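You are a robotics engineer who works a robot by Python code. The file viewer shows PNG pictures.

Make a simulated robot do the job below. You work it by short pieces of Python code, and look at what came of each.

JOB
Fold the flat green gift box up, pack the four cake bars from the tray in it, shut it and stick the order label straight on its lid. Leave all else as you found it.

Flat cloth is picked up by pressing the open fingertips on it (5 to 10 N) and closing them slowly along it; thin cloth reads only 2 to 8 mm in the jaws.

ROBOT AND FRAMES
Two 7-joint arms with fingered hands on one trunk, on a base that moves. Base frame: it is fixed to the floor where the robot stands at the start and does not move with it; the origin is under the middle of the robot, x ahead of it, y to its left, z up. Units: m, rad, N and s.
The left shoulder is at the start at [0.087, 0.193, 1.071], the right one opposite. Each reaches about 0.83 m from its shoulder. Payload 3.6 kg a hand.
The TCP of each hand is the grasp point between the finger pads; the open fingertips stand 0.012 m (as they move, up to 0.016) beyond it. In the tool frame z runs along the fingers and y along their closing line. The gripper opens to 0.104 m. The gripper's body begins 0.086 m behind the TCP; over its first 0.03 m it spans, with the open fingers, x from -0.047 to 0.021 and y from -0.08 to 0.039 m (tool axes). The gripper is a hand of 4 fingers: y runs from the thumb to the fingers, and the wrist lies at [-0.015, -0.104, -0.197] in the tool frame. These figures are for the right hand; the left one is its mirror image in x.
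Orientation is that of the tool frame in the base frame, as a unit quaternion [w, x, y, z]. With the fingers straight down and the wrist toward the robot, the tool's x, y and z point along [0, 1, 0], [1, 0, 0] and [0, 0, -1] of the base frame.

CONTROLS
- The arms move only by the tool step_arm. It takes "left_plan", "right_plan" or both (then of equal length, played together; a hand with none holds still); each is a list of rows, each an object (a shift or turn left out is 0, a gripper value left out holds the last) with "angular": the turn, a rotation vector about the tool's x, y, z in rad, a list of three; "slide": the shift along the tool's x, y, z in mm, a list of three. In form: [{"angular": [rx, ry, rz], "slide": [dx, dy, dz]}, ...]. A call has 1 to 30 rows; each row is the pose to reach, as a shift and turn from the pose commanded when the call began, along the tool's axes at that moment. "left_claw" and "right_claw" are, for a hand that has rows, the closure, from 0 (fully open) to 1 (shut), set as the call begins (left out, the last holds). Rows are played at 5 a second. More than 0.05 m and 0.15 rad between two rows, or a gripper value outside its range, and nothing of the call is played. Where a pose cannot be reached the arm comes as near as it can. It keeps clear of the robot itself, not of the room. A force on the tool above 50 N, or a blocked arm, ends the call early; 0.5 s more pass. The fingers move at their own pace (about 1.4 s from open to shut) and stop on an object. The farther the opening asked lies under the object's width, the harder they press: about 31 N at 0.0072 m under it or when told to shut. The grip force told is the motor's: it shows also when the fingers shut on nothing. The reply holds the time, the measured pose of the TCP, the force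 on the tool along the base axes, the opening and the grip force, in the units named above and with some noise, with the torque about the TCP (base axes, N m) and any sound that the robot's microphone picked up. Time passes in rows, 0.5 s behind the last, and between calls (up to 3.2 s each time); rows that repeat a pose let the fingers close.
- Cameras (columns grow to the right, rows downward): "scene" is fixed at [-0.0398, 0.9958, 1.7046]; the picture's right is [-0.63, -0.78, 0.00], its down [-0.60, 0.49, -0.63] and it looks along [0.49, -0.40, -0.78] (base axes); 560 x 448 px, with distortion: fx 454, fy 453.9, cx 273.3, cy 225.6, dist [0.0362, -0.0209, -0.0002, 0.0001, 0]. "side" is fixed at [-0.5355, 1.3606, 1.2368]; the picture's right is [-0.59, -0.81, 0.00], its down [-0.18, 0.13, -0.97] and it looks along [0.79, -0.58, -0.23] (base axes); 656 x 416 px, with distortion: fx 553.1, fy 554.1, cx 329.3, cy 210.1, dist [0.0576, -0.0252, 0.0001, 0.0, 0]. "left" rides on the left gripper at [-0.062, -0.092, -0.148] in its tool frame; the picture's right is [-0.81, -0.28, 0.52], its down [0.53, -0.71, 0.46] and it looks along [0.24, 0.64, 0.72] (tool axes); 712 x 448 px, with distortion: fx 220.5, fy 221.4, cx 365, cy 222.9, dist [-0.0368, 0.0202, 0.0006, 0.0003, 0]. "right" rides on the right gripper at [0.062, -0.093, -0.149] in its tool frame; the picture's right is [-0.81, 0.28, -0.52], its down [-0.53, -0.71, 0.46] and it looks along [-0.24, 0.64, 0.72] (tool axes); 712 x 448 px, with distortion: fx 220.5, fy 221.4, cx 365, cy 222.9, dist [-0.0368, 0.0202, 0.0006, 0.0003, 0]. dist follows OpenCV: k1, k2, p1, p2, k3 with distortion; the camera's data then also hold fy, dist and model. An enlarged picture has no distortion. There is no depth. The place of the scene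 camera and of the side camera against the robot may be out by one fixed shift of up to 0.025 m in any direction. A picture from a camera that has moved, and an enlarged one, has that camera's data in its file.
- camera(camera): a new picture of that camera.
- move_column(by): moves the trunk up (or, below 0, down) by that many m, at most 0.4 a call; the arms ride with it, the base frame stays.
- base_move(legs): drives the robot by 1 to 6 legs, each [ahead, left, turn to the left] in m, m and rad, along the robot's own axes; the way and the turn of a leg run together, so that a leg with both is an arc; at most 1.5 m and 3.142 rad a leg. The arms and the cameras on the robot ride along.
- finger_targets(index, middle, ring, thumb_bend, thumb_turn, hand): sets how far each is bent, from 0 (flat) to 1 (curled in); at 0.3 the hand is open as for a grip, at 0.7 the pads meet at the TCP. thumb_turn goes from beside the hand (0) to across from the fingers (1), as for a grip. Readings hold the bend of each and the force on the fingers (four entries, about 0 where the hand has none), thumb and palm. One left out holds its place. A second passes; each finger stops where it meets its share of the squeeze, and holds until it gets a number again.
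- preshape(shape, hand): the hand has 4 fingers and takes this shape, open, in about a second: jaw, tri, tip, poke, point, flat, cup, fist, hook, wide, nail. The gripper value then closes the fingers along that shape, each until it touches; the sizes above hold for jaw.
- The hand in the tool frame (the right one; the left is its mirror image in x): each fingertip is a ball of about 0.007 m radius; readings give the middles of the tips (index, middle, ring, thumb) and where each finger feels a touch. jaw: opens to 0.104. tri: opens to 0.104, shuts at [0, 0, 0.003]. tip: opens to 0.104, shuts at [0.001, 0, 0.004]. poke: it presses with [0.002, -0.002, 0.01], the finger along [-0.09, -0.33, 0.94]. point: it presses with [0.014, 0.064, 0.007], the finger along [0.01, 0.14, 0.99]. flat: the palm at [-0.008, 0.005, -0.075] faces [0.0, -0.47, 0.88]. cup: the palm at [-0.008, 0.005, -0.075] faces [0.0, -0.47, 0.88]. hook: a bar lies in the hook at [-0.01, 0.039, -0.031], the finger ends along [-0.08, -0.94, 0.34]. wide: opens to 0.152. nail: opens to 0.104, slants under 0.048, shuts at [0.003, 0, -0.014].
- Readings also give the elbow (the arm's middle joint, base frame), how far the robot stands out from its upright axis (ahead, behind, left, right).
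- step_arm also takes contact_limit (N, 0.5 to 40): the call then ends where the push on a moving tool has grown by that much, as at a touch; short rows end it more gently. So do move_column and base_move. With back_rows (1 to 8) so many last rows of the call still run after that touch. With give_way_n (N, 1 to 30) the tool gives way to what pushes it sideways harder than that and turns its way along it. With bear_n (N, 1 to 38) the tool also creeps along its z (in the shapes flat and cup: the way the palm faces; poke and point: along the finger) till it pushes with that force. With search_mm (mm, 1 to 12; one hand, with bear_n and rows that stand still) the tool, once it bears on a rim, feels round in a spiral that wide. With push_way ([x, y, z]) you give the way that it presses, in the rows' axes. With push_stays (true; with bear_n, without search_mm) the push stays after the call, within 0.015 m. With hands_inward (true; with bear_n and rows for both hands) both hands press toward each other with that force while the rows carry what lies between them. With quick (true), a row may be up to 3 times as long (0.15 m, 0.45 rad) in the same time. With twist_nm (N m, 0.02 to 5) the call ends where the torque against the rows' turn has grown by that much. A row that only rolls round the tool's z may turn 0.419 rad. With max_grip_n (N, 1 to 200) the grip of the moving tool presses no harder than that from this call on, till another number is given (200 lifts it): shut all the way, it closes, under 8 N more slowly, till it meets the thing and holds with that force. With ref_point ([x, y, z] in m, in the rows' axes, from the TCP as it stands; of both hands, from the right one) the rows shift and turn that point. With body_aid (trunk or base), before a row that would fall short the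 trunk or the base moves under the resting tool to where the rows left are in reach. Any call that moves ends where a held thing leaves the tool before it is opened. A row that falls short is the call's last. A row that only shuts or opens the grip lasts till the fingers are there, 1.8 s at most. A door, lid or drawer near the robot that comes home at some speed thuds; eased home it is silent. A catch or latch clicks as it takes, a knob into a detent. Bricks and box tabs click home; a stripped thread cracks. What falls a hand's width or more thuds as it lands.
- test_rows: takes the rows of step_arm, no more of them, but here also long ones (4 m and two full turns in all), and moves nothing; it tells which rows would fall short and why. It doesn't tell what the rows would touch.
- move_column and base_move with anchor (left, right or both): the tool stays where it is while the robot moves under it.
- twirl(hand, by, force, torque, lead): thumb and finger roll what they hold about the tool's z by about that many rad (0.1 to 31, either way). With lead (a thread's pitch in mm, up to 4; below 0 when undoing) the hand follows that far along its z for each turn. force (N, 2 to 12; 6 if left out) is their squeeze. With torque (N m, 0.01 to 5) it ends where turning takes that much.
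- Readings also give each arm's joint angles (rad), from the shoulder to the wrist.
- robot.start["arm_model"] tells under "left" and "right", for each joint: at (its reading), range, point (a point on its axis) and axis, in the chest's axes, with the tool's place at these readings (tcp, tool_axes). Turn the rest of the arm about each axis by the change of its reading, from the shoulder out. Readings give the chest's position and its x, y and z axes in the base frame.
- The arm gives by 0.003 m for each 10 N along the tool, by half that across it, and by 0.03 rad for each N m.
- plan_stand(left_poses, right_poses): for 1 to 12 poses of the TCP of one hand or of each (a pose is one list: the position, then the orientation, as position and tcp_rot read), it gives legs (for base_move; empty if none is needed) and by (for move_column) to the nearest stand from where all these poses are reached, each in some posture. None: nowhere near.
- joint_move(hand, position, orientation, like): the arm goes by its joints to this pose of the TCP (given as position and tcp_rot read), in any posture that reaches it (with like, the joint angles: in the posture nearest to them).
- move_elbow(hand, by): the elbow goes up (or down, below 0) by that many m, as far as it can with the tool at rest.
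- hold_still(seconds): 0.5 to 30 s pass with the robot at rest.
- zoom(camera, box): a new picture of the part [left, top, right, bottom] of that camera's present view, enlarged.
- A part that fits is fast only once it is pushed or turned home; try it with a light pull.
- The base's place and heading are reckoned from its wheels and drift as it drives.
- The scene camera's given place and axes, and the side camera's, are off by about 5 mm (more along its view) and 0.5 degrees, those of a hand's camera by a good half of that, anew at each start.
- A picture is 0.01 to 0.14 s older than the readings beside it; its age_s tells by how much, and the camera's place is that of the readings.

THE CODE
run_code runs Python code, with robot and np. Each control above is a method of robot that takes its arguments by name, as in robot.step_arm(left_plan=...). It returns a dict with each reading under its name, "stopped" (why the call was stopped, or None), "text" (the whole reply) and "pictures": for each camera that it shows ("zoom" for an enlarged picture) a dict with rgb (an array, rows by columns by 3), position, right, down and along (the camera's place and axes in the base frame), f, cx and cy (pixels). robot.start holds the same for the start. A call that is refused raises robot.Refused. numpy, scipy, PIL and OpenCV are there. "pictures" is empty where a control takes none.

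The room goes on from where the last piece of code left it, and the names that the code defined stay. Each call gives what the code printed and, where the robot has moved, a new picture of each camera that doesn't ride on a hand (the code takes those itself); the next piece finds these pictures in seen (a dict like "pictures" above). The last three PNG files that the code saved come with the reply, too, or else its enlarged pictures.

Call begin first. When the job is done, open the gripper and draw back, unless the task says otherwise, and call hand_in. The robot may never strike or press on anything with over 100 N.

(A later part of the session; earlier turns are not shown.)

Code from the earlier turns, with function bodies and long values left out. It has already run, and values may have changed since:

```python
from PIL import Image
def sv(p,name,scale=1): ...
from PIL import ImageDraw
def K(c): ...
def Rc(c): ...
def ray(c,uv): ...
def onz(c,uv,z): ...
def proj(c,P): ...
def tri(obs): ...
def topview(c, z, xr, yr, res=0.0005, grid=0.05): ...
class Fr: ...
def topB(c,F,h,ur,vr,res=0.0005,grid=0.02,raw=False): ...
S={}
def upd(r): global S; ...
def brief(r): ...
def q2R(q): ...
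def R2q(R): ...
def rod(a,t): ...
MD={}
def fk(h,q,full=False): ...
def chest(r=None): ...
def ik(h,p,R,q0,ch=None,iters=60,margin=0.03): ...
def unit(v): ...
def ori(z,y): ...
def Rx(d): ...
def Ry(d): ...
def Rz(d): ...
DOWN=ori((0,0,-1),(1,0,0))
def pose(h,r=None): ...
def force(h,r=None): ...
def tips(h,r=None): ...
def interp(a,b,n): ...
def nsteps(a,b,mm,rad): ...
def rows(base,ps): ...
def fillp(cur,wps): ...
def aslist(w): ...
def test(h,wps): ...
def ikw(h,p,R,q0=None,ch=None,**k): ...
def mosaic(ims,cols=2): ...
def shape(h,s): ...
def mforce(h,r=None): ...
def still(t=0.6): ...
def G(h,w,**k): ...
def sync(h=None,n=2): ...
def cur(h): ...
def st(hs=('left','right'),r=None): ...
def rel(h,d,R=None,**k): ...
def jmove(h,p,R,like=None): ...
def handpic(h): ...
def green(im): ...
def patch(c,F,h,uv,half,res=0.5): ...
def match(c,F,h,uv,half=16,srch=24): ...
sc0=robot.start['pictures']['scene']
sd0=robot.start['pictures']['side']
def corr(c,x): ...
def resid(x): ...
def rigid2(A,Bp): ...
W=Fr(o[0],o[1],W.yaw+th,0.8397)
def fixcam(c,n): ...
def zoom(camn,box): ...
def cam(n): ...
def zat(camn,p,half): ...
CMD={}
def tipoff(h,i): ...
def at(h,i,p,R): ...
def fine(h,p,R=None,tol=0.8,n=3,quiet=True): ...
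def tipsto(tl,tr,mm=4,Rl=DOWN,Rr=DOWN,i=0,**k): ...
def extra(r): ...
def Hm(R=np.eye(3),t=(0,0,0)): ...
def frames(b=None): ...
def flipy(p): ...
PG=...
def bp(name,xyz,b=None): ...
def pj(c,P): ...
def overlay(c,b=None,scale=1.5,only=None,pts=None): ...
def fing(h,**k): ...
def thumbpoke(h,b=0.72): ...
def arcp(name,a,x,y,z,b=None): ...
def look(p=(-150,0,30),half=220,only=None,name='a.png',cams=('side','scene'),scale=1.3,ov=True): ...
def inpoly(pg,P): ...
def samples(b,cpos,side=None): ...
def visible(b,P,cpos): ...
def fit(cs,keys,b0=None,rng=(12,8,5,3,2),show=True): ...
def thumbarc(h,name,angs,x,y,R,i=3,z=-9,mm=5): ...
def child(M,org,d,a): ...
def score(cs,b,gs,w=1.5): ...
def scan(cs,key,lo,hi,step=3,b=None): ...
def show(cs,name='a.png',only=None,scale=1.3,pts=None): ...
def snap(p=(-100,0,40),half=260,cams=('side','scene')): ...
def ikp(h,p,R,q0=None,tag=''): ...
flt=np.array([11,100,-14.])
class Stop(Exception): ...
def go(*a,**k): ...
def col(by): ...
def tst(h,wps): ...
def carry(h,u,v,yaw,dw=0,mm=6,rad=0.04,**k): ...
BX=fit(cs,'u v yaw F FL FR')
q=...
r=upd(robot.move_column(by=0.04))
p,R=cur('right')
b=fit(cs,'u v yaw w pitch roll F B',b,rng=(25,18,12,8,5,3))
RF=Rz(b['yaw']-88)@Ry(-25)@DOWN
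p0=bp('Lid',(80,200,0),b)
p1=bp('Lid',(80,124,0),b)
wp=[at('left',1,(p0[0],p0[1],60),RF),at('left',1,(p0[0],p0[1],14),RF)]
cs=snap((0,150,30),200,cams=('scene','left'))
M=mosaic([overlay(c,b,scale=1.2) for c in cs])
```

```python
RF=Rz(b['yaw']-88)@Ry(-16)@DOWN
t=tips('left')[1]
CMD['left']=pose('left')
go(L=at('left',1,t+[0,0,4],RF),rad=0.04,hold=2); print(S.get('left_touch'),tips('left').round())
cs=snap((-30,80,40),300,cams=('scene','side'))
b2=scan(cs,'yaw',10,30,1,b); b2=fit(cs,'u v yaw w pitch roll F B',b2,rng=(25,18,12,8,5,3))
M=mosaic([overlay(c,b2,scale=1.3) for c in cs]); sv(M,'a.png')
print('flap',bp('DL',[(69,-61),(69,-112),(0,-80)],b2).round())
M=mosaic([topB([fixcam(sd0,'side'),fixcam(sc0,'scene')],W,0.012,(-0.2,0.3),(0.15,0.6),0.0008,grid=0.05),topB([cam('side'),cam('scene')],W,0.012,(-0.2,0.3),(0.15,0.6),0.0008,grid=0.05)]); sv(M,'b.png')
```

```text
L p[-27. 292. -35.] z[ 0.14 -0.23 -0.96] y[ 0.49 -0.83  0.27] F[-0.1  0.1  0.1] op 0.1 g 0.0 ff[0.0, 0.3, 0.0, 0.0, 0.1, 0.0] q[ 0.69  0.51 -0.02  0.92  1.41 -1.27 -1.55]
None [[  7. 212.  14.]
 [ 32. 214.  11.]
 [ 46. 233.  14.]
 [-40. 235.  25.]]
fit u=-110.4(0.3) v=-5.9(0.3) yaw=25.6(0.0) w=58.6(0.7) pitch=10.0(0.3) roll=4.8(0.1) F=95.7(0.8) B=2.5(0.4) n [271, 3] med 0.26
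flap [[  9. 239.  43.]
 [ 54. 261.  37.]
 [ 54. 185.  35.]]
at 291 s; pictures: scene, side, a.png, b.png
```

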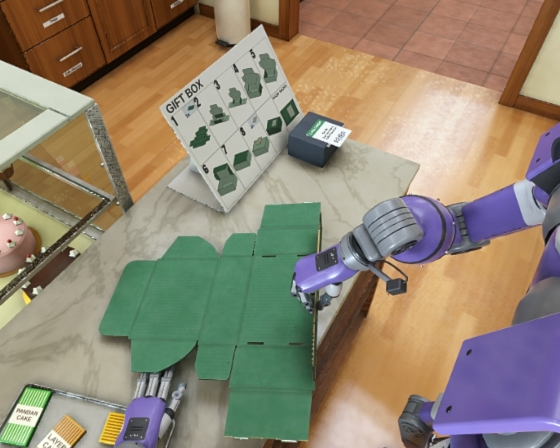

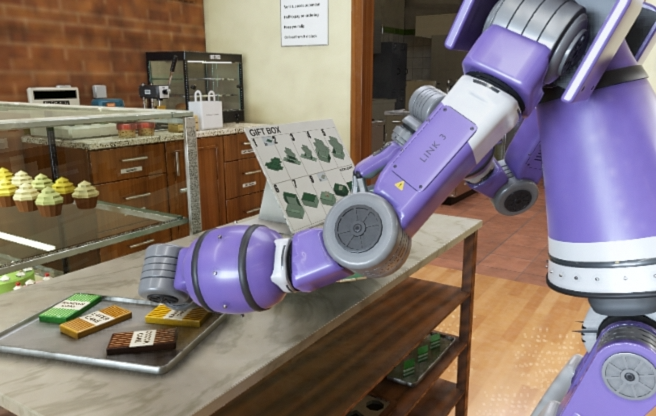

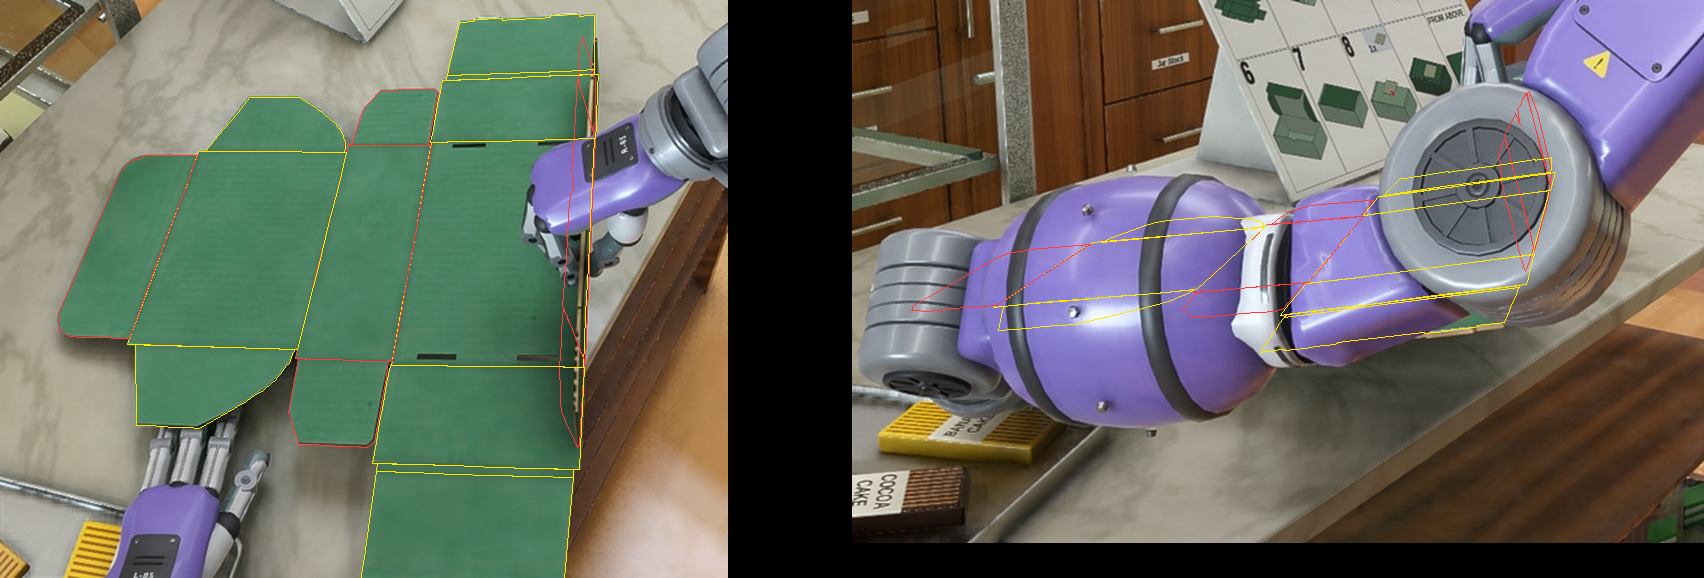

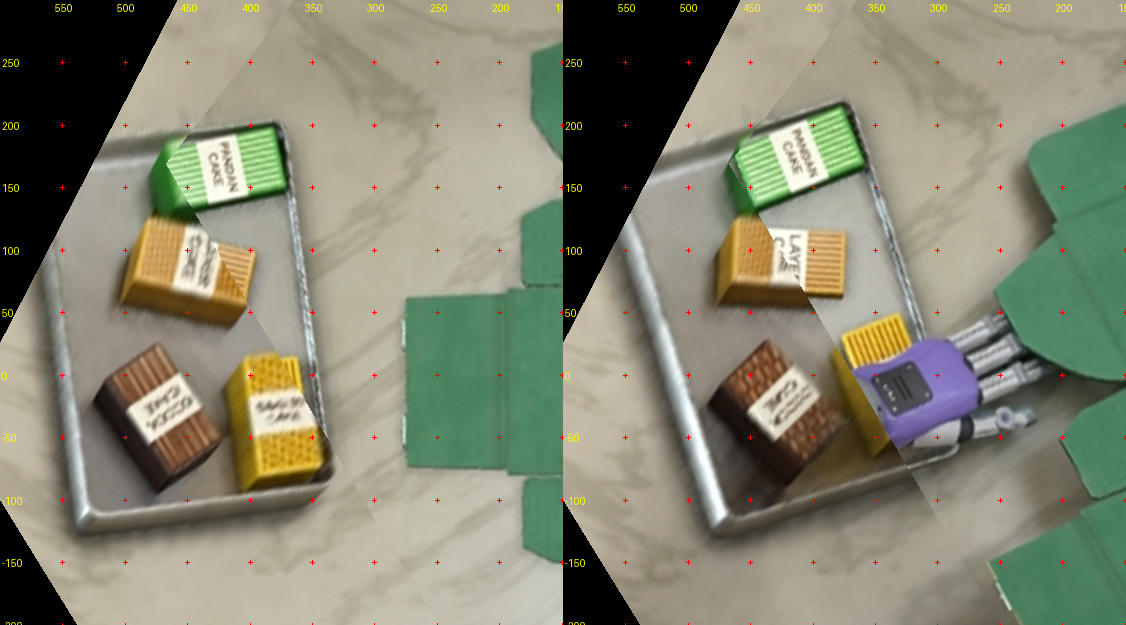

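```python
def finger_chain(mcp,tip,L=(46,24,15),cpl=0.75):
    d=tip[1:]-mcp[1:]; r=np.linalg.norm(d); best=None
    for a in np.radians(np.arange(0,125,2)):
        an=np.array([0,a,a*(1+cpl)]); v=np.array([(np.array(L)*np.cos(an)).sum(),(np.array(L)*np.sin(an)).sum()]); e=abs(np.linalg.norm(v)-r)
        if best is None or e<best[0]: best=(e,an,v)
    _,an,v=best; th=np.arctan2(d[1],d[0])-np.arctan2(v[1],v[0]); P=[mcp]
    for k in range(3): P.append(P[-1]+np.array([(tip[0]-mcp[0])*L[k]/sum(L),L[k]*np.cos(th+an[k]),L[k]*np.sin(th+an[k])]))
    P[-1]=tip; return P
def thumb_chain(tip,turn):
    c=np.array([0,-31,-93.]); L=(46,34,20); d=tip-c; r=np.linalg.norm(d); e1=d/r
    out=unit(np.array([1.,0,0])*(1-turn)+np.array([0,-1.,0.25])*turn); e2=unit(out-e1*(out@e1)); best=None
    for a in np.radians(np.arange(0,100,2)):
        an=np.array([0,a,a*1.6]); v=np.array([(np.array(L)*np.cos(an)).sum(),(np.array(L)*np.sin(an)).sum()]); e=abs(np.linalg.norm(v)-r)
        if best is None or e<best[0]: best=(e,an,v)
    _,an,v=best; th=-np.arctan2(v[1],v[0]); P=[c]
    for k in range(3): P.append(P[-1]+L[k]*(np.cos(th+an[k])*e1-np.sin(th+an[k])*e2))
    P[-1]=tip; return P
def hand_spheres(h,ft=None,turn=None):
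    "spheres in the tool frame: xyz, r, tag"
    sx=1 if h=='right' else -1; ft=np.array(ft if ft is not None else S[h+'_fingertips'])*1000*[sx,1,1]; turn=S[h+'_bend'][4] if turn is None else turn
    out=[]
    def seg(a,b,r1,r2,tag):
        a=np.array(a,float);b=np.array(b,float); n=max(2,int(np.linalg.norm(b-a)/(0.6*min(r1,r2)))+1)
        for t in np.linspace(0,1,n): out.append((*(a+(b-a)*t),r1+(r2-r1)*t,tag))
    for i,(nm,m) in enumerate((('index',(9,30,-75)),('middle',(-12,34,-73)),('ring',(-32,30,-76)))):
        P=finger_chain(np.array(m,float),ft[i]); seg(P[0],P[1],9.5,9,nm+'1'); seg(P[1],P[2],9,8.5,nm+'2'); seg(P[2],P[3],8,7,nm+'3')
    P=thumb_chain(ft[3],turn); seg(P[0],P[1],16,13,'thumb1'); seg(P[1],P[2],10,10,'thumb2'); seg(P[2],P[3],9,7.5,'thumb3')
    for x in (6,-12,-30): seg((x,22,-84),(x*0.8-2,-45,-138),15,20,'palm')
    seg((-15,-55,-152),(-15,-104,-197),33,42,'wrist'); seg((62,-97,-153),(62,-97,-153),17,17,'cam'); seg((55,-97,-160),(15,-85,-180),8,8,'cam')
    A=np.array([o[:4] for o in out]); A[:,0]*=sx; return A,[o[4] for o in out]
def body_spheres(h,p,R,hs=None,q0=None,arm=True):
    A,tags=hs or hand_spheres(h); X=np.c_[A[:,:3]@R.T+p,A[:,3]]; tags=list(tags); q=None
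    if arm:
        q,e,P=ikw(h,p,R,q0,iters=12); P=W.l(P)*1000; ex=[]
        for t,r in ((0,62),(0.25,48),(0.45,58),(0.6,64),(0.75,56),(0.9,44),(1,45)): ex.append((*(P[3]+(P[5]-P[3])*t),r)); tags.append('forearm')
        for t in (0.3,0.6,0.8): ex.append((*(P[1]+(P[3]-P[1])*t),50)); tags.append('upper')
        X=np.vstack([X,ex])
    return X,tags,q
def polyd(pg,P):
    d=np.full(len(P),1e9)
    for i in range(len(pg)):
        a=pg[i];b=pg[(i+1)%len(pg)]; t=np.clip((P-a)@(b-a)/((b-a)@(b-a)),0,1); d=np.minimum(d,np.linalg.norm(P-a-t[:,None]*(b-a),axis=1))
    return np.where(inpoly(pg,P),0,d)
OBS={'counter':(np.array([(-212,-720),(362,-720),(362,900),(-212,900)],float),-40,0),
'tray':(np.array([(-65,281),(222,372),(165,565),(-125,475)],float),0,22),
'printer':(np.array([(-12,-565),(130,-565),(130,-438),(-12,-438)],float),0,75)}
def clear(X,tags,b=None,lim=8,skip=()):
    out={}
    def put(n,d):
        j=d.argmin()
        if d[j]<lim and n not in skip: out[n]=(round(float(d[j]),1),tags[j])
    for n,(pg,z0,z1) in OBS.items(): put(n,np.hypot(polyd(pg,X[:,:2]),np.maximum(0,np.maximum(z0-X[:,2],X[:,2]-z1)))-X[:,3])
    cn=np.array([-0.906,0,0.423]); put('card',np.sqrt(np.maximum(0,(X[:,:3]-[142,0,0])@cn)**2+np.maximum(0,X[:,1]+167)**2+np.maximum(0,X[:,2]-250)**2)-X[:,3])
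    for n,M in frames(b).items():
        a=(X[:,:3]-M[:3,3])@M[:3,:3]; put(n,np.hypot(polyd(PG[n].astype(float),a[:,:2]),np.maximum(0,np.abs(a[:,2])-1.5))-X[:,3])
    return out
def clear2(X,tags,Y,tags2,lim=10):
    D=np.linalg.norm(X[:,None,:3]-Y[None,:,:3],axis=2)-X[:,None,3]-Y[None,:,3]; i,j=np.unravel_index(D.argmin(),D.shape)
    return {'other':(round(float(D[i,j]),1),tags[i],tags2[j])} if D[i,j]<lim else {}
def chk(h,w,b=None,lim=8,skip=(),hs=None,other=None,tag='',q0=None):
    X,tags,q=body_spheres(h,np.array(w[0],float),w[1],hs,q0); o='left' if h=='right' else 'right'
    Y,t2,_=other or body_spheres(o,*pose(o)); c=clear(X,tags,b,lim,skip); c.update(clear2(X,tags,Y,t2))
    e=ikw(h,w[0],w[1],q,iters=12)[1]; rg=MD[h]['rg']; m=np.minimum(q-rg[:,0],rg[:,1]-q)
    print(tag,h[0],np.round(w[0]),('IK %.3f'%e if e>0.002 else '')+(' q%d'%(m.argmin()+1) if m.min()<0.08 else ''),c); return q
def drawh(c,scale=1.5,hs=('left','right'),b=None):
    im=Image.fromarray(overlay(c,b,scale=scale,only=[])); d=ImageDraw.Draw(im); cp=W.l(c['position'])*1000
    for h in hs:
        X,tags,_=body_spheres(h,*pose(h)); uv=pj(c,X[:,:3])*scale; rr=X[:,3]*c['f']/np.linalg.norm(X[:,:3]-cp,axis=1)*scale
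        for (x,y),r in list(zip(uv,rr))[::1]: d.ellipse([x-r,y-r,x+r,y+r],outline=(0,255,255))
    return np.array(im)
chk('left',pose('left'),b2,lim=25); chk('right',pose('right'),b2,lim=25)
sv(mosaic([drawh(cam('scene'),1.5),drawh(cam('side'),1.3)]),'a.png')
```

```text
l [-27. 292. -35.]  {'counter': (4.1, 'middle3'), 'tray': (2.4, 'thumb1'), 'DL': (5.4, 'ring2')}
 r [-194.   23.  138.]  {'F': (-7.8, 'index2'), 'FL': (22.1, 'index2')}
at 291 s; pictures: a.png
```

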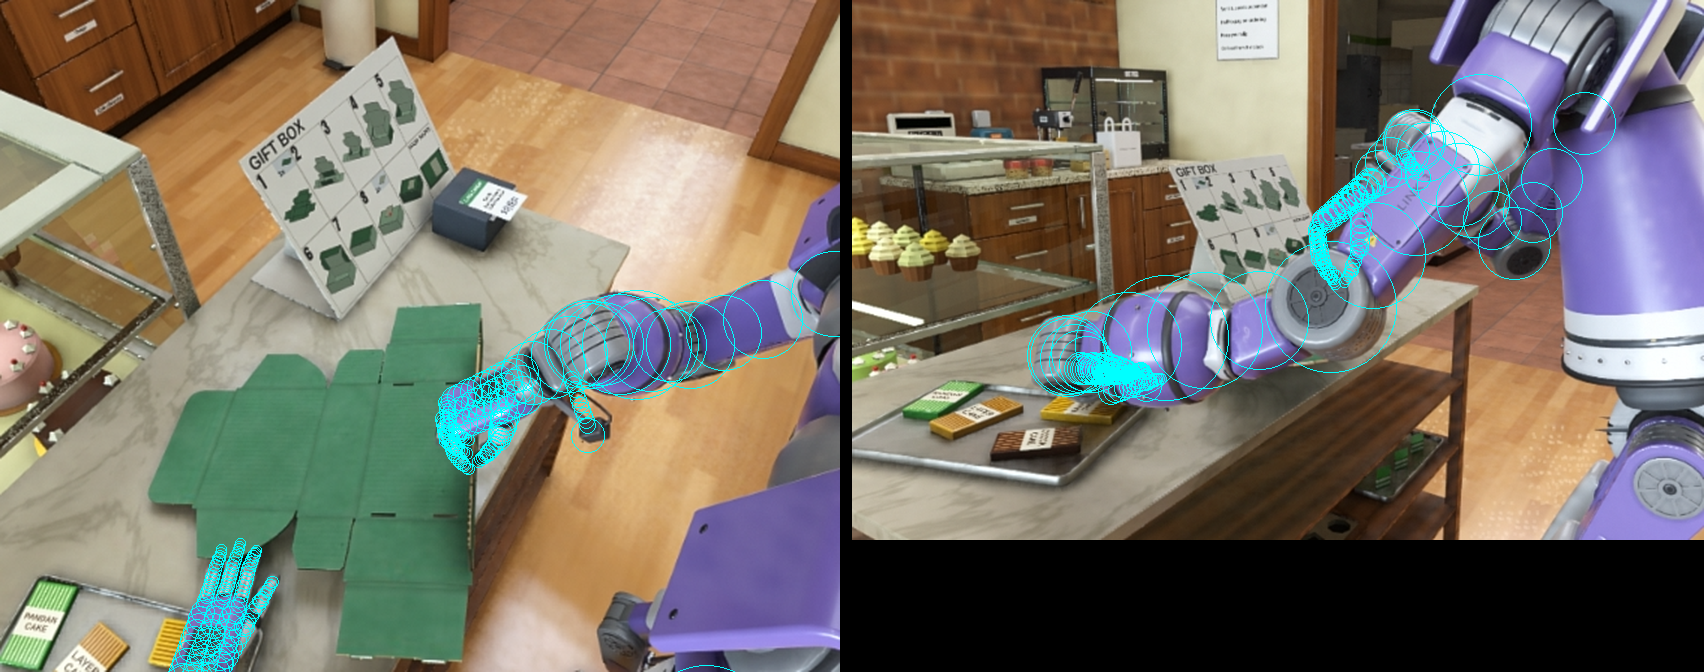

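```python
RF=Rz(b2['yaw']-88)@Ry(-21)@DOWN
p1=bp('Lid',(80,122,0),b2); w=at('left',1,(p1[0],p1[1],24),RF); chk('left',w,b2)
go(L=w,mm=5,rad=0.04,hold=1); print(S.get('left_touch'))
p,R=cur('right')
go(R=((p[0]-6,p[1]-2,66),R),mm=8,hold=2)
cs=snap((-30,80,40),300,cams=('scene','side'))
b3=dict(b2,w=8,pitch=-3,roll=2); b3=fit(cs,'u v yaw w pitch roll F B DL',b3,rng=(25,18,12,8,5,3))
M=mosaic([overlay(c,b3,scale=1.3) for c in cs]); sv(M,'a.png'); print(S.get('left_touch'),tips('left').round())
```

```text
l [ -6. 280. -31.]  {'tray': (4.6, 'thumb1'), 'DL': (-9.0, 'index1')}
L p[ -5.9 279.4 -35.1] z[ 0.17 -0.31 -0.93] y[ 0.43 -0.83  0.35] F[-0.5  0.4  0.1] op 0.1 g 0.0 ff[0.0, 0.2, 0.1, 0.0, 0.0, 0.1] q[ 0.86  0.46 -0.02  0.61  1.46 -1.32 -1.77]
None
R p[-199.4   20.2   63.5] z[ 0. -0. -1.] y[ 0.84  0.54 -0.  ] F[0.  0.3 0.4] op 0.0 g 11.6 ff[9.3, 1.6, 0.6, 0.0, 11.5, 0.1] q[ 0.53  0.36 -0.92  2.23  0.16 -1.49  0.49]
fit u=-107.2(0.2) v=-7.5(0.3) yaw=25.3(0.0) w=13.5(0.4) pitch=-6.8(0.3) roll=0.3(0.1) F=103.4(0.7) B=2.3(0.4) DL=3.9(1.1) n [289, 126] med 0.46
[None, [0.0097, 0.0727, -0.064], None, None] [[ 21. 201.  22.]
 [ 47. 203.  21.]
 [ 61. 221.  22.]
 [-25. 228.  29.]]
at 296 s; pictures: scene, side, a.png
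```

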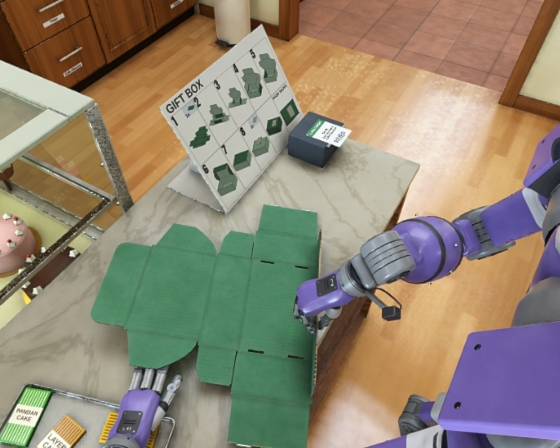

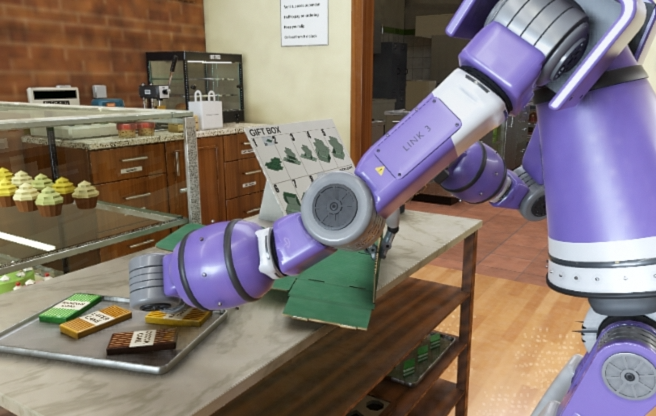

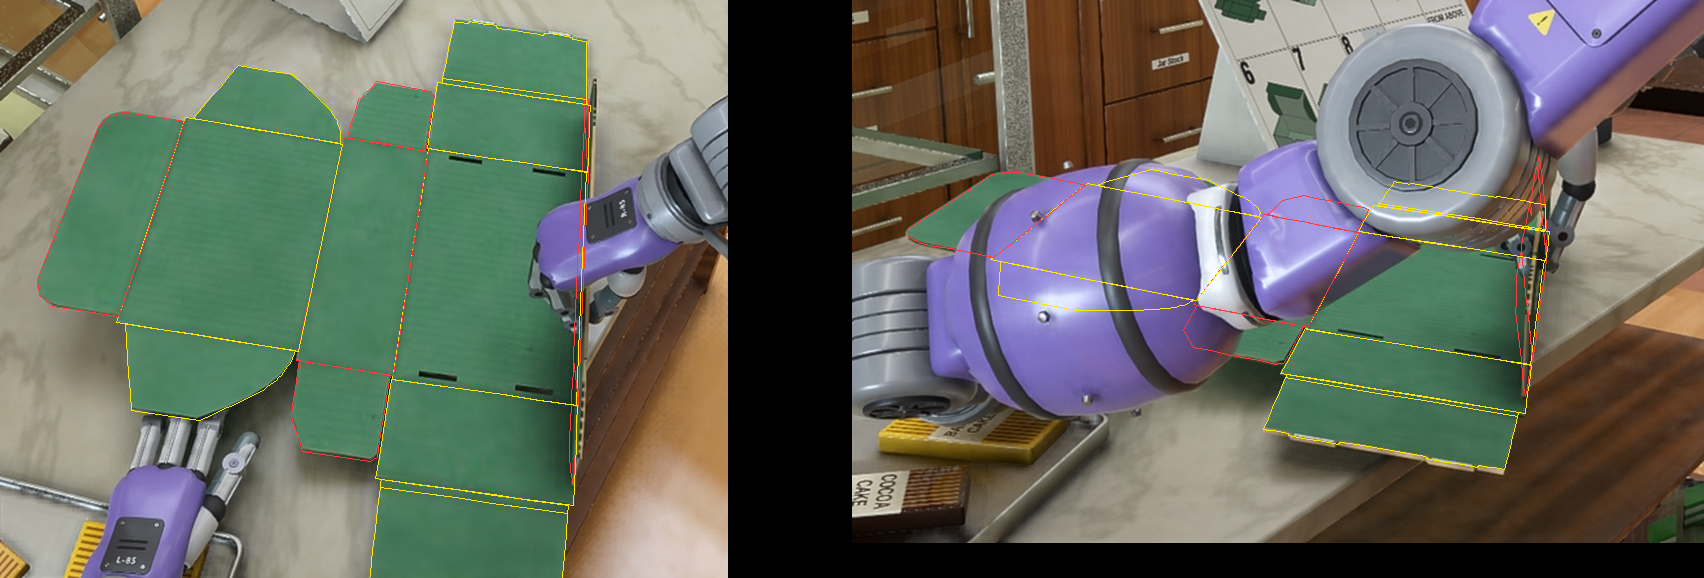

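```python
go(R=(None,None),rc=0.6,hold=4,quiet=True)
rel('right',(0,0,50),mm=12,quiet=True)
go(R=(None,None),rc=0.0,hold=4)
cs=snap((-30,80,40),300,cams=('scene','side'))
b3=fit(cs,'u v yaw w pitch roll F B DL',dict(b3,F=98),rng=(12,8,5,3))
BX.update(u=b3['u'],v=b3['v'],yaw=b3['yaw'],F=98.6)
for lean in (15,22,28):
  for x in (-10,0,10):
    R=Rz(BX['yaw'])@Ry(-lean)@Rz(90)@DOWN
    pt=bp('floor',(x,15,8.5)); p=pt-R@(tipoff('right',0)+tipoff('right',3))/2
    chk('right',(p,R),dict(BX,B=118),lim=15,skip=('floor','counter'),tag=f'{lean} {x}')
M=mosaic([overlay(c,b3,scale=1.0) for c in cs]); sv(M,'a.png')
```

```text
R p[-200.1   19.9  115.1] z[-0. -0. -1.] y[ 0.84  0.54 -0.  ] F[-0.1  0.  -0. ] op 100.9 g 0.1 ff[0.0, 0.0, 0.0, 0.0, 0.0, 0.0] q[ 0.61  0.31 -0.88  2.33  0.23 -1.67  0.49]
fit u=-107.2(0.2) v=-8.8(0.2) yaw=25.1(0.0) w=13.5(0.4) pitch=-5.2(0.3) roll=1.1(0.1) F=104.9(0.8) B=2.2(0.4) DL=3.1(0.8) n [312, 119] med 0.42
15 -10 r [-121.    3.   13.]  {'Lid': (-28.8, 'forearm'), 'T': (-37.1, 'forearm'), 'DR': (-18.4, 'forearm')}
15 0 r [-112.    7.   13.]  {'B': (9.1, 'ring1'), 'Lid': (-36.5, 'wrist'), 'T': (-45.0, 'forearm'), 'DR': (-23.3, 'forearm')}
15 10 r [-103.   12.   13.]  {'B': (-0.6, 'ring1'), 'Lid': (-36.7, 'forearm'), 'T': (-38.2, 'forearm'), 'DR': (-25.4, 'forearm')}
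22 -10 r [-121.    3.   14.]  {'F': (5.4, 'palm'), 'Lid': (-7.4, 'forearm'), 'T': (-13.4, 'forearm'), 'DR': (-0.9, 'forearm')}
22 0 r [-112.    7.   14.]  {'F': (14.6, 'palm'), 'Lid': (-17.4, 'forearm'), 'T': (-22.3, 'forearm'), 'DR': (-9.9, 'forearm')}
22 10 r [-103.   11.   14.]  {'B': (5.9, 'ring1'), 'Lid': (-27.3, 'forearm'), 'T': (-31.1, 'forearm'), 'DR': (-18.2, 'forearm')}
28 -10 r [-121.    3.   14.]  {'F': (-3.6, 'palm'), 'Lid': (12.3, 'forearm'), 'T': (7.3, 'forearm')}
28 0 r [-112.    7.   14.]  {'F': (5.1, 'palm'), 'Lid': (2.4, 'forearm'), 'T': (-1.5, 'forearm'), 'DR': (7.5, 'forearm')}
28 10 r [-103.   11.   14.]  {'F': (13.8, 'palm'), 'B': (10.8, 'ring1'), 'Lid': (-7.6, 'forearm'), 'T': (-10.3, 'forearm'), 'DR': (-2.1, 'forearm')}
at 303 s; pictures: scene, side, a.png
```

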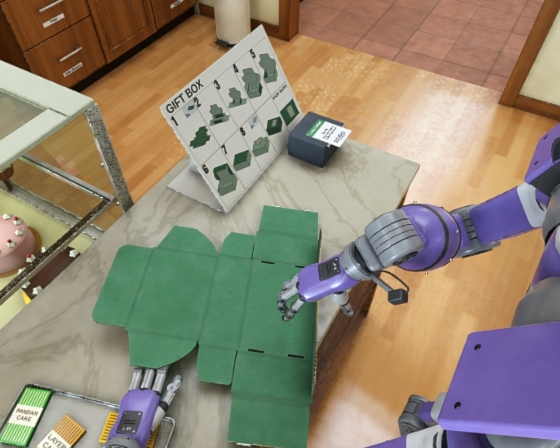

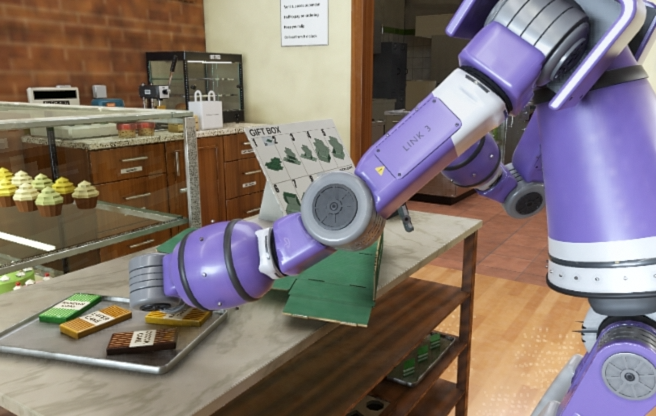

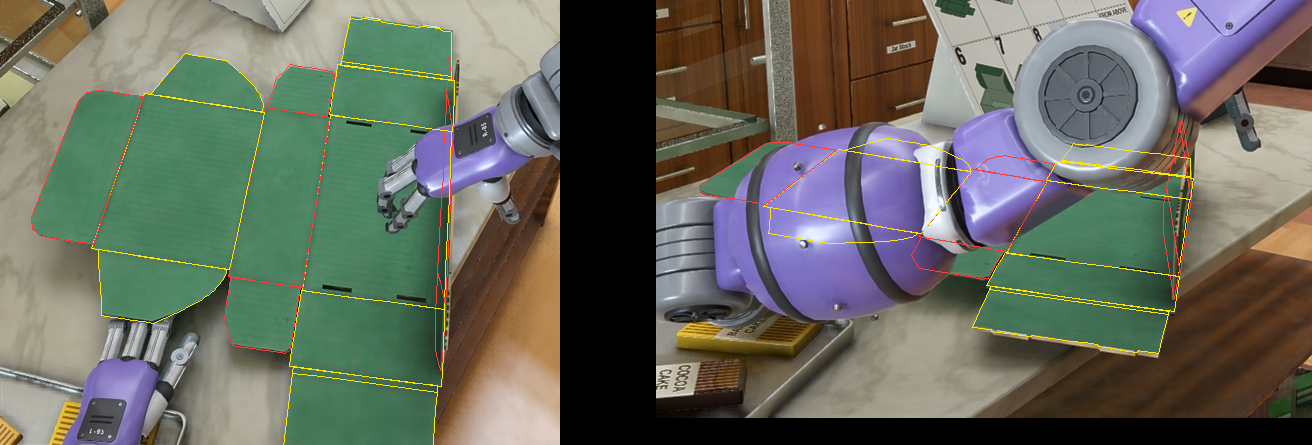

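```python
RH=Rz(BX['yaw'])@Ry(-28)@Rz(85)@DOWN
pt=bp('floor',(2,12,8.5)); ph=pt-RH@(tipoff('right',0)+tipoff('right',3))/2
wp=[(ph+[0,0,110],RH),(ph+[0,0,30],RH)]
chk('right',(ph,RH),dict(BX,B=118),lim=15,skip=('floor','counter'))
for w in interp(cur('right'),wp[0],4)+wp: chk('right',w,b3,lim=8)
if tst('right',wp):
    go(R=wp,mm=15,hold=1); fine('right',*wp[-1]); print(tips('right').round(1))
    def press(h,n,d=(0,0,-1),hold=8,stay=True):
        R=cur(h)[1]; return G(h,(None,None),hold=hold,bear_n=n,push_stays=stay,push_way=[float(x) for x in R.T@unit(d)])
    press('right',16,hold=12); print(tips('right').round(1),S.get('right_touch'))
cs=snap((-30,80,40),300,cams=('scene','side'))
BX=fit(cs,'u v yaw B DL Lid',dict(BX,B=15),rng=(15,12,8,5,3)); show(cs)
```

```text
r [-109.    5.   14.]  {'F': (8.2, 'palm'), 'B': (13.2, 'ring1'), 'Lid': (8.8, 'forearm'), 'T': (5.8, 'forearm'), 'DR': (12.4, 'forearm')}
 r [-178.   16.  118.]  {}
 r [-155.   12.  120.]  {}
 r [-132.    9.  122.]  {}
 r [-109.    5.  124.]  {}
 r [-109.    5.  124.]  {}
 r [-109.    5.   44.]  {}
R p[-108.4    5.5   45. ] z[ 0.43  0.2  -0.88] y[-0.36  0.93  0.04] F[ 0.2 -0.2 -0.7] op 100.9 g 0.1 ff[0.1, 0.0, 0.0, 0.0, 0.0, 0.0] q[ 0.89  0.58 -1.03  1.78  1.24 -0.91 -1.28]
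[[-133.    57.4   39.6]
 [-119.1   64.3   46.5]
 [-106.4   68.9   58.1]
 [ -87.3  -51.3   37.8]]
R p[-107.6    4.7   11.8] z[ 0.44  0.19 -0.88] y[-0.35  0.94  0.03] F[-1.1 -0.6  8.7] op 102.2 g 0.2 ff[4.3, 0.0, 0.1, 0.0, 11.6, 0.0] q[ 0.85  0.56 -1.04  1.7   1.24 -0.85 -1.36]
[[-132.2   59.7    9.5]
 [-117.7   64.    15.3]
 [-105.    68.6   27. ]
 [ -85.9  -52.1   10. ]] [[0.0088, 0.0635, 0.0067], None, None, [0.0025, -0.0659, 0.006]]
fit u=-104.9(0.1) v=-10.5(0.2) yaw=24.9(0.0) B=8.7(0.5) DL=14.8(0.8) Lid=4.1(0.7) n [261, 160] med 0.27
at 312 s; pictures: scene, side, a.png
```

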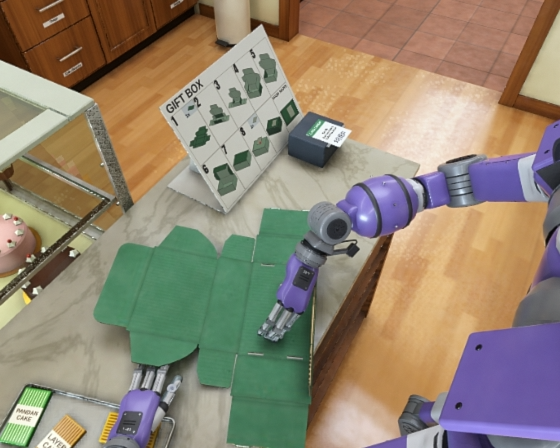

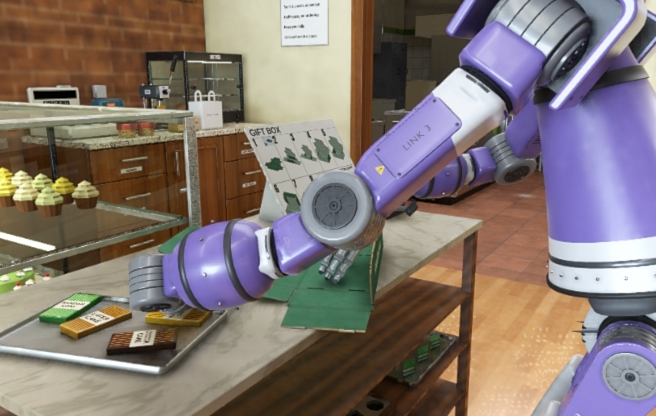

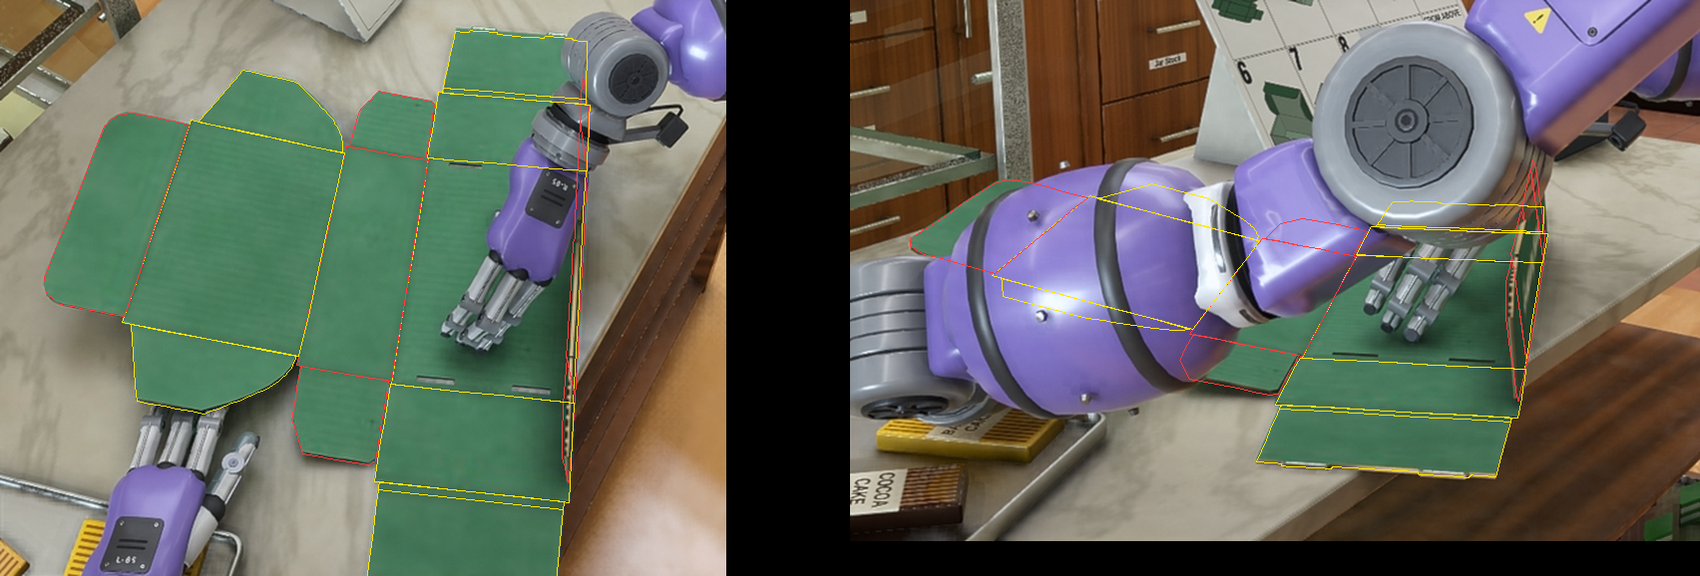

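```python
def rodpose(a,inc,rho,depth,x=150,z=-11,lid=6):
    R=Rz(BX['yaw'])@Ry(-rho)@Rz(-88)@Ry(-(42-inc))@DOWN
    bb=dict(BX,B=a,Lid=lid,DL=0); return at('left',1,bp('Lid',(x-78,depth,z),bb),R),bb
plan=[(18,14,5,112),(28,6,20,95),(45,0,38,88),(60,0,52,88),(75,0,65,88),(90,0,78,88),(105,0,90,88),(118,0,100,88)]
q=None
for a,inc,rho,dp in plan:
    w,bb=rodpose(a,inc,rho,dp); q=chk('left',w,bb,lim=6,tag=str(a),q0=q); print('     ',q.round(2))
print(tst('left',[rodpose(*p_)[0] for p_ in plan]))
```

```text
18 l [  3. 255. -19.]  {'DL': (-9.1, 'middle1')}
      [ 0.81  0.43  0.04  0.69  1.54 -1.32 -1.85]
28 l [ 25. 236.  -5.]  {'Lid': (-3.1, 'index3'), 'DL': (-7.7, 'index3')}
      [ 0.78  0.37  0.12  0.7   1.64 -1.3  -2.16]
45 l [ 33. 223.  33.]  {'Lid': (-5.1, 'index3'), 'DL': (-9.1, 'index1')}
      [ 0.69  0.33  0.18  0.88  1.71 -1.32 -2.41]
60 l [ 20. 217.  70.]  {'Lid': (-5.4, 'index3'), 'DL': (-9.1, 'index1')}
      [ 0.54  0.31  0.22  1.19  1.72 -1.27 -2.49]
75 l [ -1. 207. 100.]  {'Lid': (-5.8, 'index3'), 'DL': (-9.1, 'index1')}
      [ 0.42  0.28  0.26  1.42  1.72 -1.24 -2.61]
90 l [-28. 194. 123.]  {'Lid': (-5.9, 'index3'), 'DL': (-9.2, 'index1')}
      [ 0.3   0.23  0.3   1.61  1.73 -1.22 -2.79]
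105 l [-59. 180. 136.]  q7 {'Lid': (-7.0, 'index3'), 'DL': (-9.2, 'index1')}
      [ 0.26  0.02  0.48  1.74  1.6  -1.41 -2.97]
118 l [-87. 167. 139.] IK 0.048 q7 {'Lid': (-7.0, 'index3'), 'DL': (-9.2, 'index1')}
      [ 0.04  0.21  0.25  1.91  1.75 -1.12 -2.97]
  test: left hand would fall short: row 8 (row 8: joint 7 at its end (1 is at the shoulder); short by 0.022 m and 0.14 rad; another posture of the arm reaches the last pose; with body_aid the robot looks for a place from which the rows are in reach)
False
at 312 s; pictures: scene, side
```

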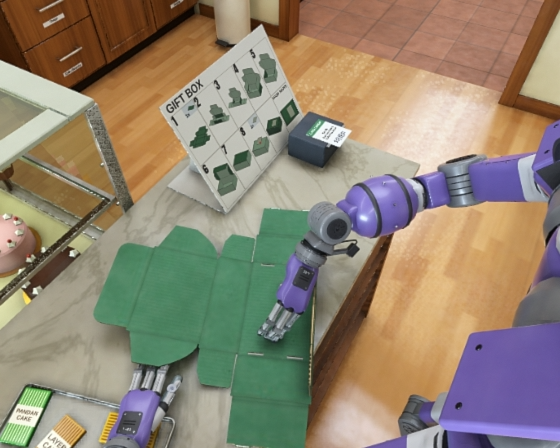

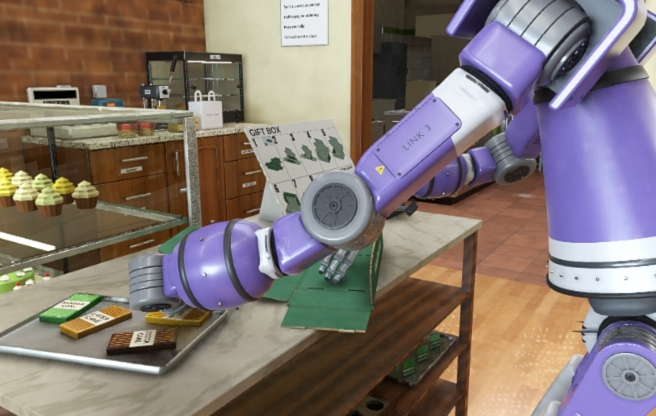

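```python
def rodpose(a,inc,rho,depth,x=130,z=-10,lid=6):
    R=Rz(BX['yaw'])@Ry(-rho)@Rz(-88)@Ry(-(42-inc))@DOWN
    bb=dict(BX,B=a,Lid=lid,DL=0); return at('left',0,bp('Lid',(x-78,depth,z),bb),R),bb
plan=[(18,14,5,118),(28,5,20,100),(40,-3,33,92),(52,-6,44,90),(65,-8,55,90),(78,-8,65,90),(90,-8,72,90),(102,-8,76,90),(112,-8,78,90),(120,-8,80,90)]
print(tst('left',[rodpose(*p_)[0] for p_ in plan]))
q=None
for p_ in plan[2::2]+plan[-1:]:
    w,bb=rodpose(*p_); q=chk('left',w,bb,lim=6,tag=str(p_[0]),q0=q)
for p_ in plan[:7]:
    w,bb=rodpose(*p_); go(L=w,mm=7,rad=0.06,hold=2,quiet=True); print(p_[0],mforce('left').round(1),S['left_finger forces'],S['right_finger forces'],tips('right')[[0,3],2].round(1))
    if np.linalg.norm(mforce('left'))>8: break
cs=snap((-60,30,120),330,cams=('scene','side'))
BX=scan(cs,'B',70,100,2,dict(BX,Lid=6,DL=5)); BX=fit(cs,'u v yaw B DL Lid',rng=(15,12,8,5,3)); show(cs)
```

```text
True
40 l [ 47. 217.  16.]  {'counter': (-4.5, 'cam'), 'tray': (-3.4, 'cam'), 'Lid': (-1.9, 'index2'), 'DL': (-4.6, 'index1')}
65 l [ 33. 200.  76.]  {'tray': (0.0, 'cam'), 'Lid': (-1.9, 'index2'), 'DL': (-2.6, 'index2')}
90 l [ -8. 181. 116.]  {'Lid': (-1.8, 'index2'), 'DL': (-2.5, 'index2')}
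112 l [-52. 161. 118.]  {'Lid': (-1.4, 'index2'), 'DL': (-6.1, 'thumb3')}
120 l [-67. 154. 114.]  {'Lid': (-1.3, 'index2'), 'DL': (-7.5, 'thumb3')}
18 [ 0.2  1.  -1.6] [1.5, 0.0, 0.0, 0.1, 0.1, 0.0] [7.6, 0.0, 0.1, 0.0, 9.7, 0.0] [9.4 9.8]
28 [ 0.9  2.3 -1.9] [2.3, 0.1, 0.1, 0.0, 0.0, 0.0] [6.8, 0.0, 0.0, 0.1, 9.3, 0.1] [8.7 9.2]
  !! left off by 6.3 mm 0.023 rad
40 [-0.7  1.4  1.9] [1.2, 0.1, 0.7, 0.0, 0.0, 0.0] [7.4, 0.0, 0.0, 0.0, 9.3, 0.1] [8.9 9.3]
52 [ 1.7  1.4 -1.1] [1.9, 0.0, 0.0, 0.0, 0.1, 0.1] [8.3, 0.0, 0.0, 0.0, 8.2, 0.0] [8.2 9.3]
65 [ 1.8  0.7 -1.3] [1.7, 0.0, 0.0, 0.0, 0.0, 0.0] [7.9, 0.0, 0.1, 0.1, 8.4, 0.0] [ 9.9 10.4]
78 [ 1.7  0.4 -0.2] [1.9, 0.0, 0.0, 0.1, 0.1, 0.0] [7.5, 0.0, 0.1, 0.0, 9.1, 0.1] [ 9.1 11.6]
90 [0.9 0.8 0.2] [1.4, 0.1, 0.0, 0.0, 0.0, 0.1] [7.3, 0.1, 0.1, 0.1, 9.4, 0.0] [10.6 11.5]
fit u=-105.0(0.2) v=-10.7(0.3) yaw=24.9(0.0) B=91.1(0.3) DL=3.5(0.6) Lid=4.1(0.4) n [92, 149] med 0.46
at 326 s; pictures: scene, side, a.png
```

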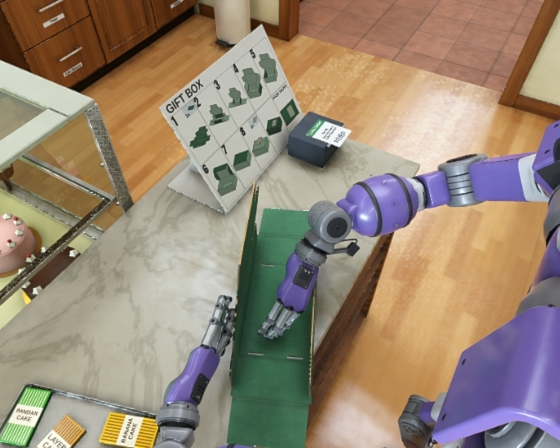

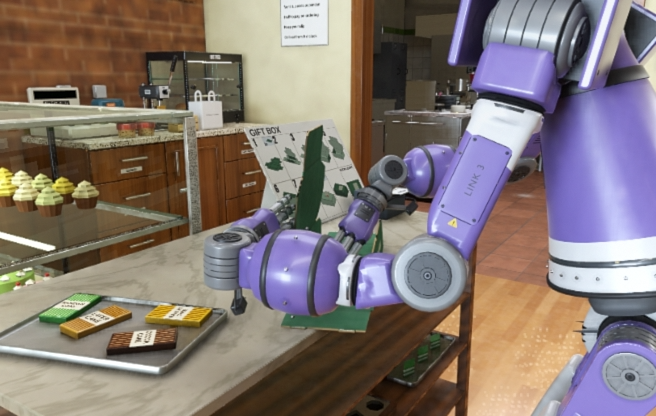

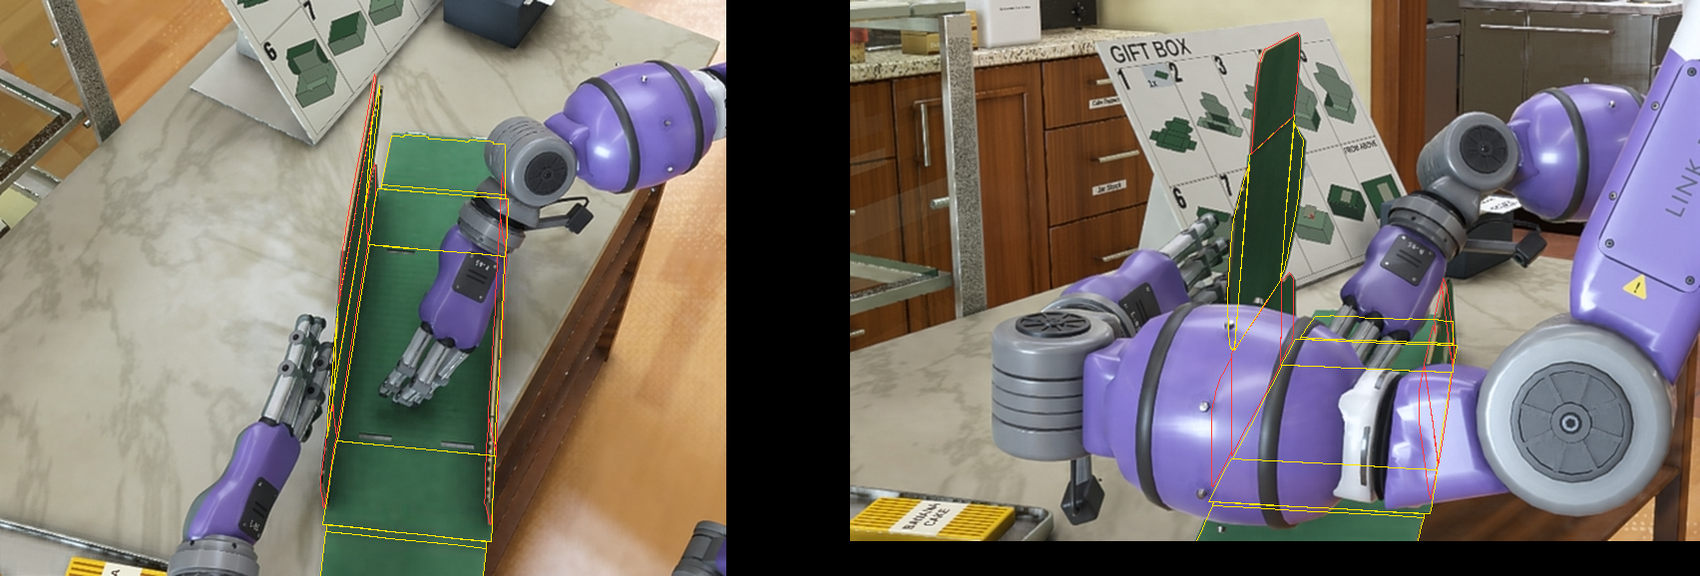

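```python
for p_ in [(102,-8,76,90),(112,-8,80,90),(120,-8,84,90)]:
    w,bb=rodpose(*p_,lid=4); go(L=w,mm=6,rad=0.06,hold=2,quiet=True); print(p_[0],mforce('left').round(1),S['left_finger forces'],S['right_finger forces'],mforce('right').round(1))
    if np.linalg.norm(mforce('left'))>8: break
cs=snap((-100,0,120),330,cams=('scene','side'))
BX=scan(cs,'B',105,130,2,dict(BX,Lid=4,DL=5)); BX=fit(cs,'u v yaw B DL Lid',rng=(12,8,5,3)); show(cs)
```

```text
102 [1.1 0.6 0.6] [0.9, 0.1, 0.0, 0.0, 0.0, 0.1] [9.3, 0.0, 0.0, 0.1, 7.0, 0.0] [-0.8 -1.5 15.8]
  !! left off by 7.1 mm 0.006 rad
112 [1.6 1.  0.3] [0.0, 0.0, 0.0, 0.1, 1.6, 0.0] [7.7, 0.0, 0.0, 0.1, 8.7, 0.1] [-1.  -1.6 16.7]
120 [3.2 0.8 1.4] [0.0, 0.0, 0.1, 0.0, 3.1, 0.1] [7.4, 0.1, 0.0, 0.0, 9.3, 0.0] [-1.  -2.8 16.9]
fit u=-105.1(0.2) v=-11.1(0.3) yaw=24.8(0.0) B=123.9(0.5) DL=14.4(0.5) Lid=-3.3(0.7) n [162, 79] med 0.37
at 334 s; pictures: scene, side, a.png
```

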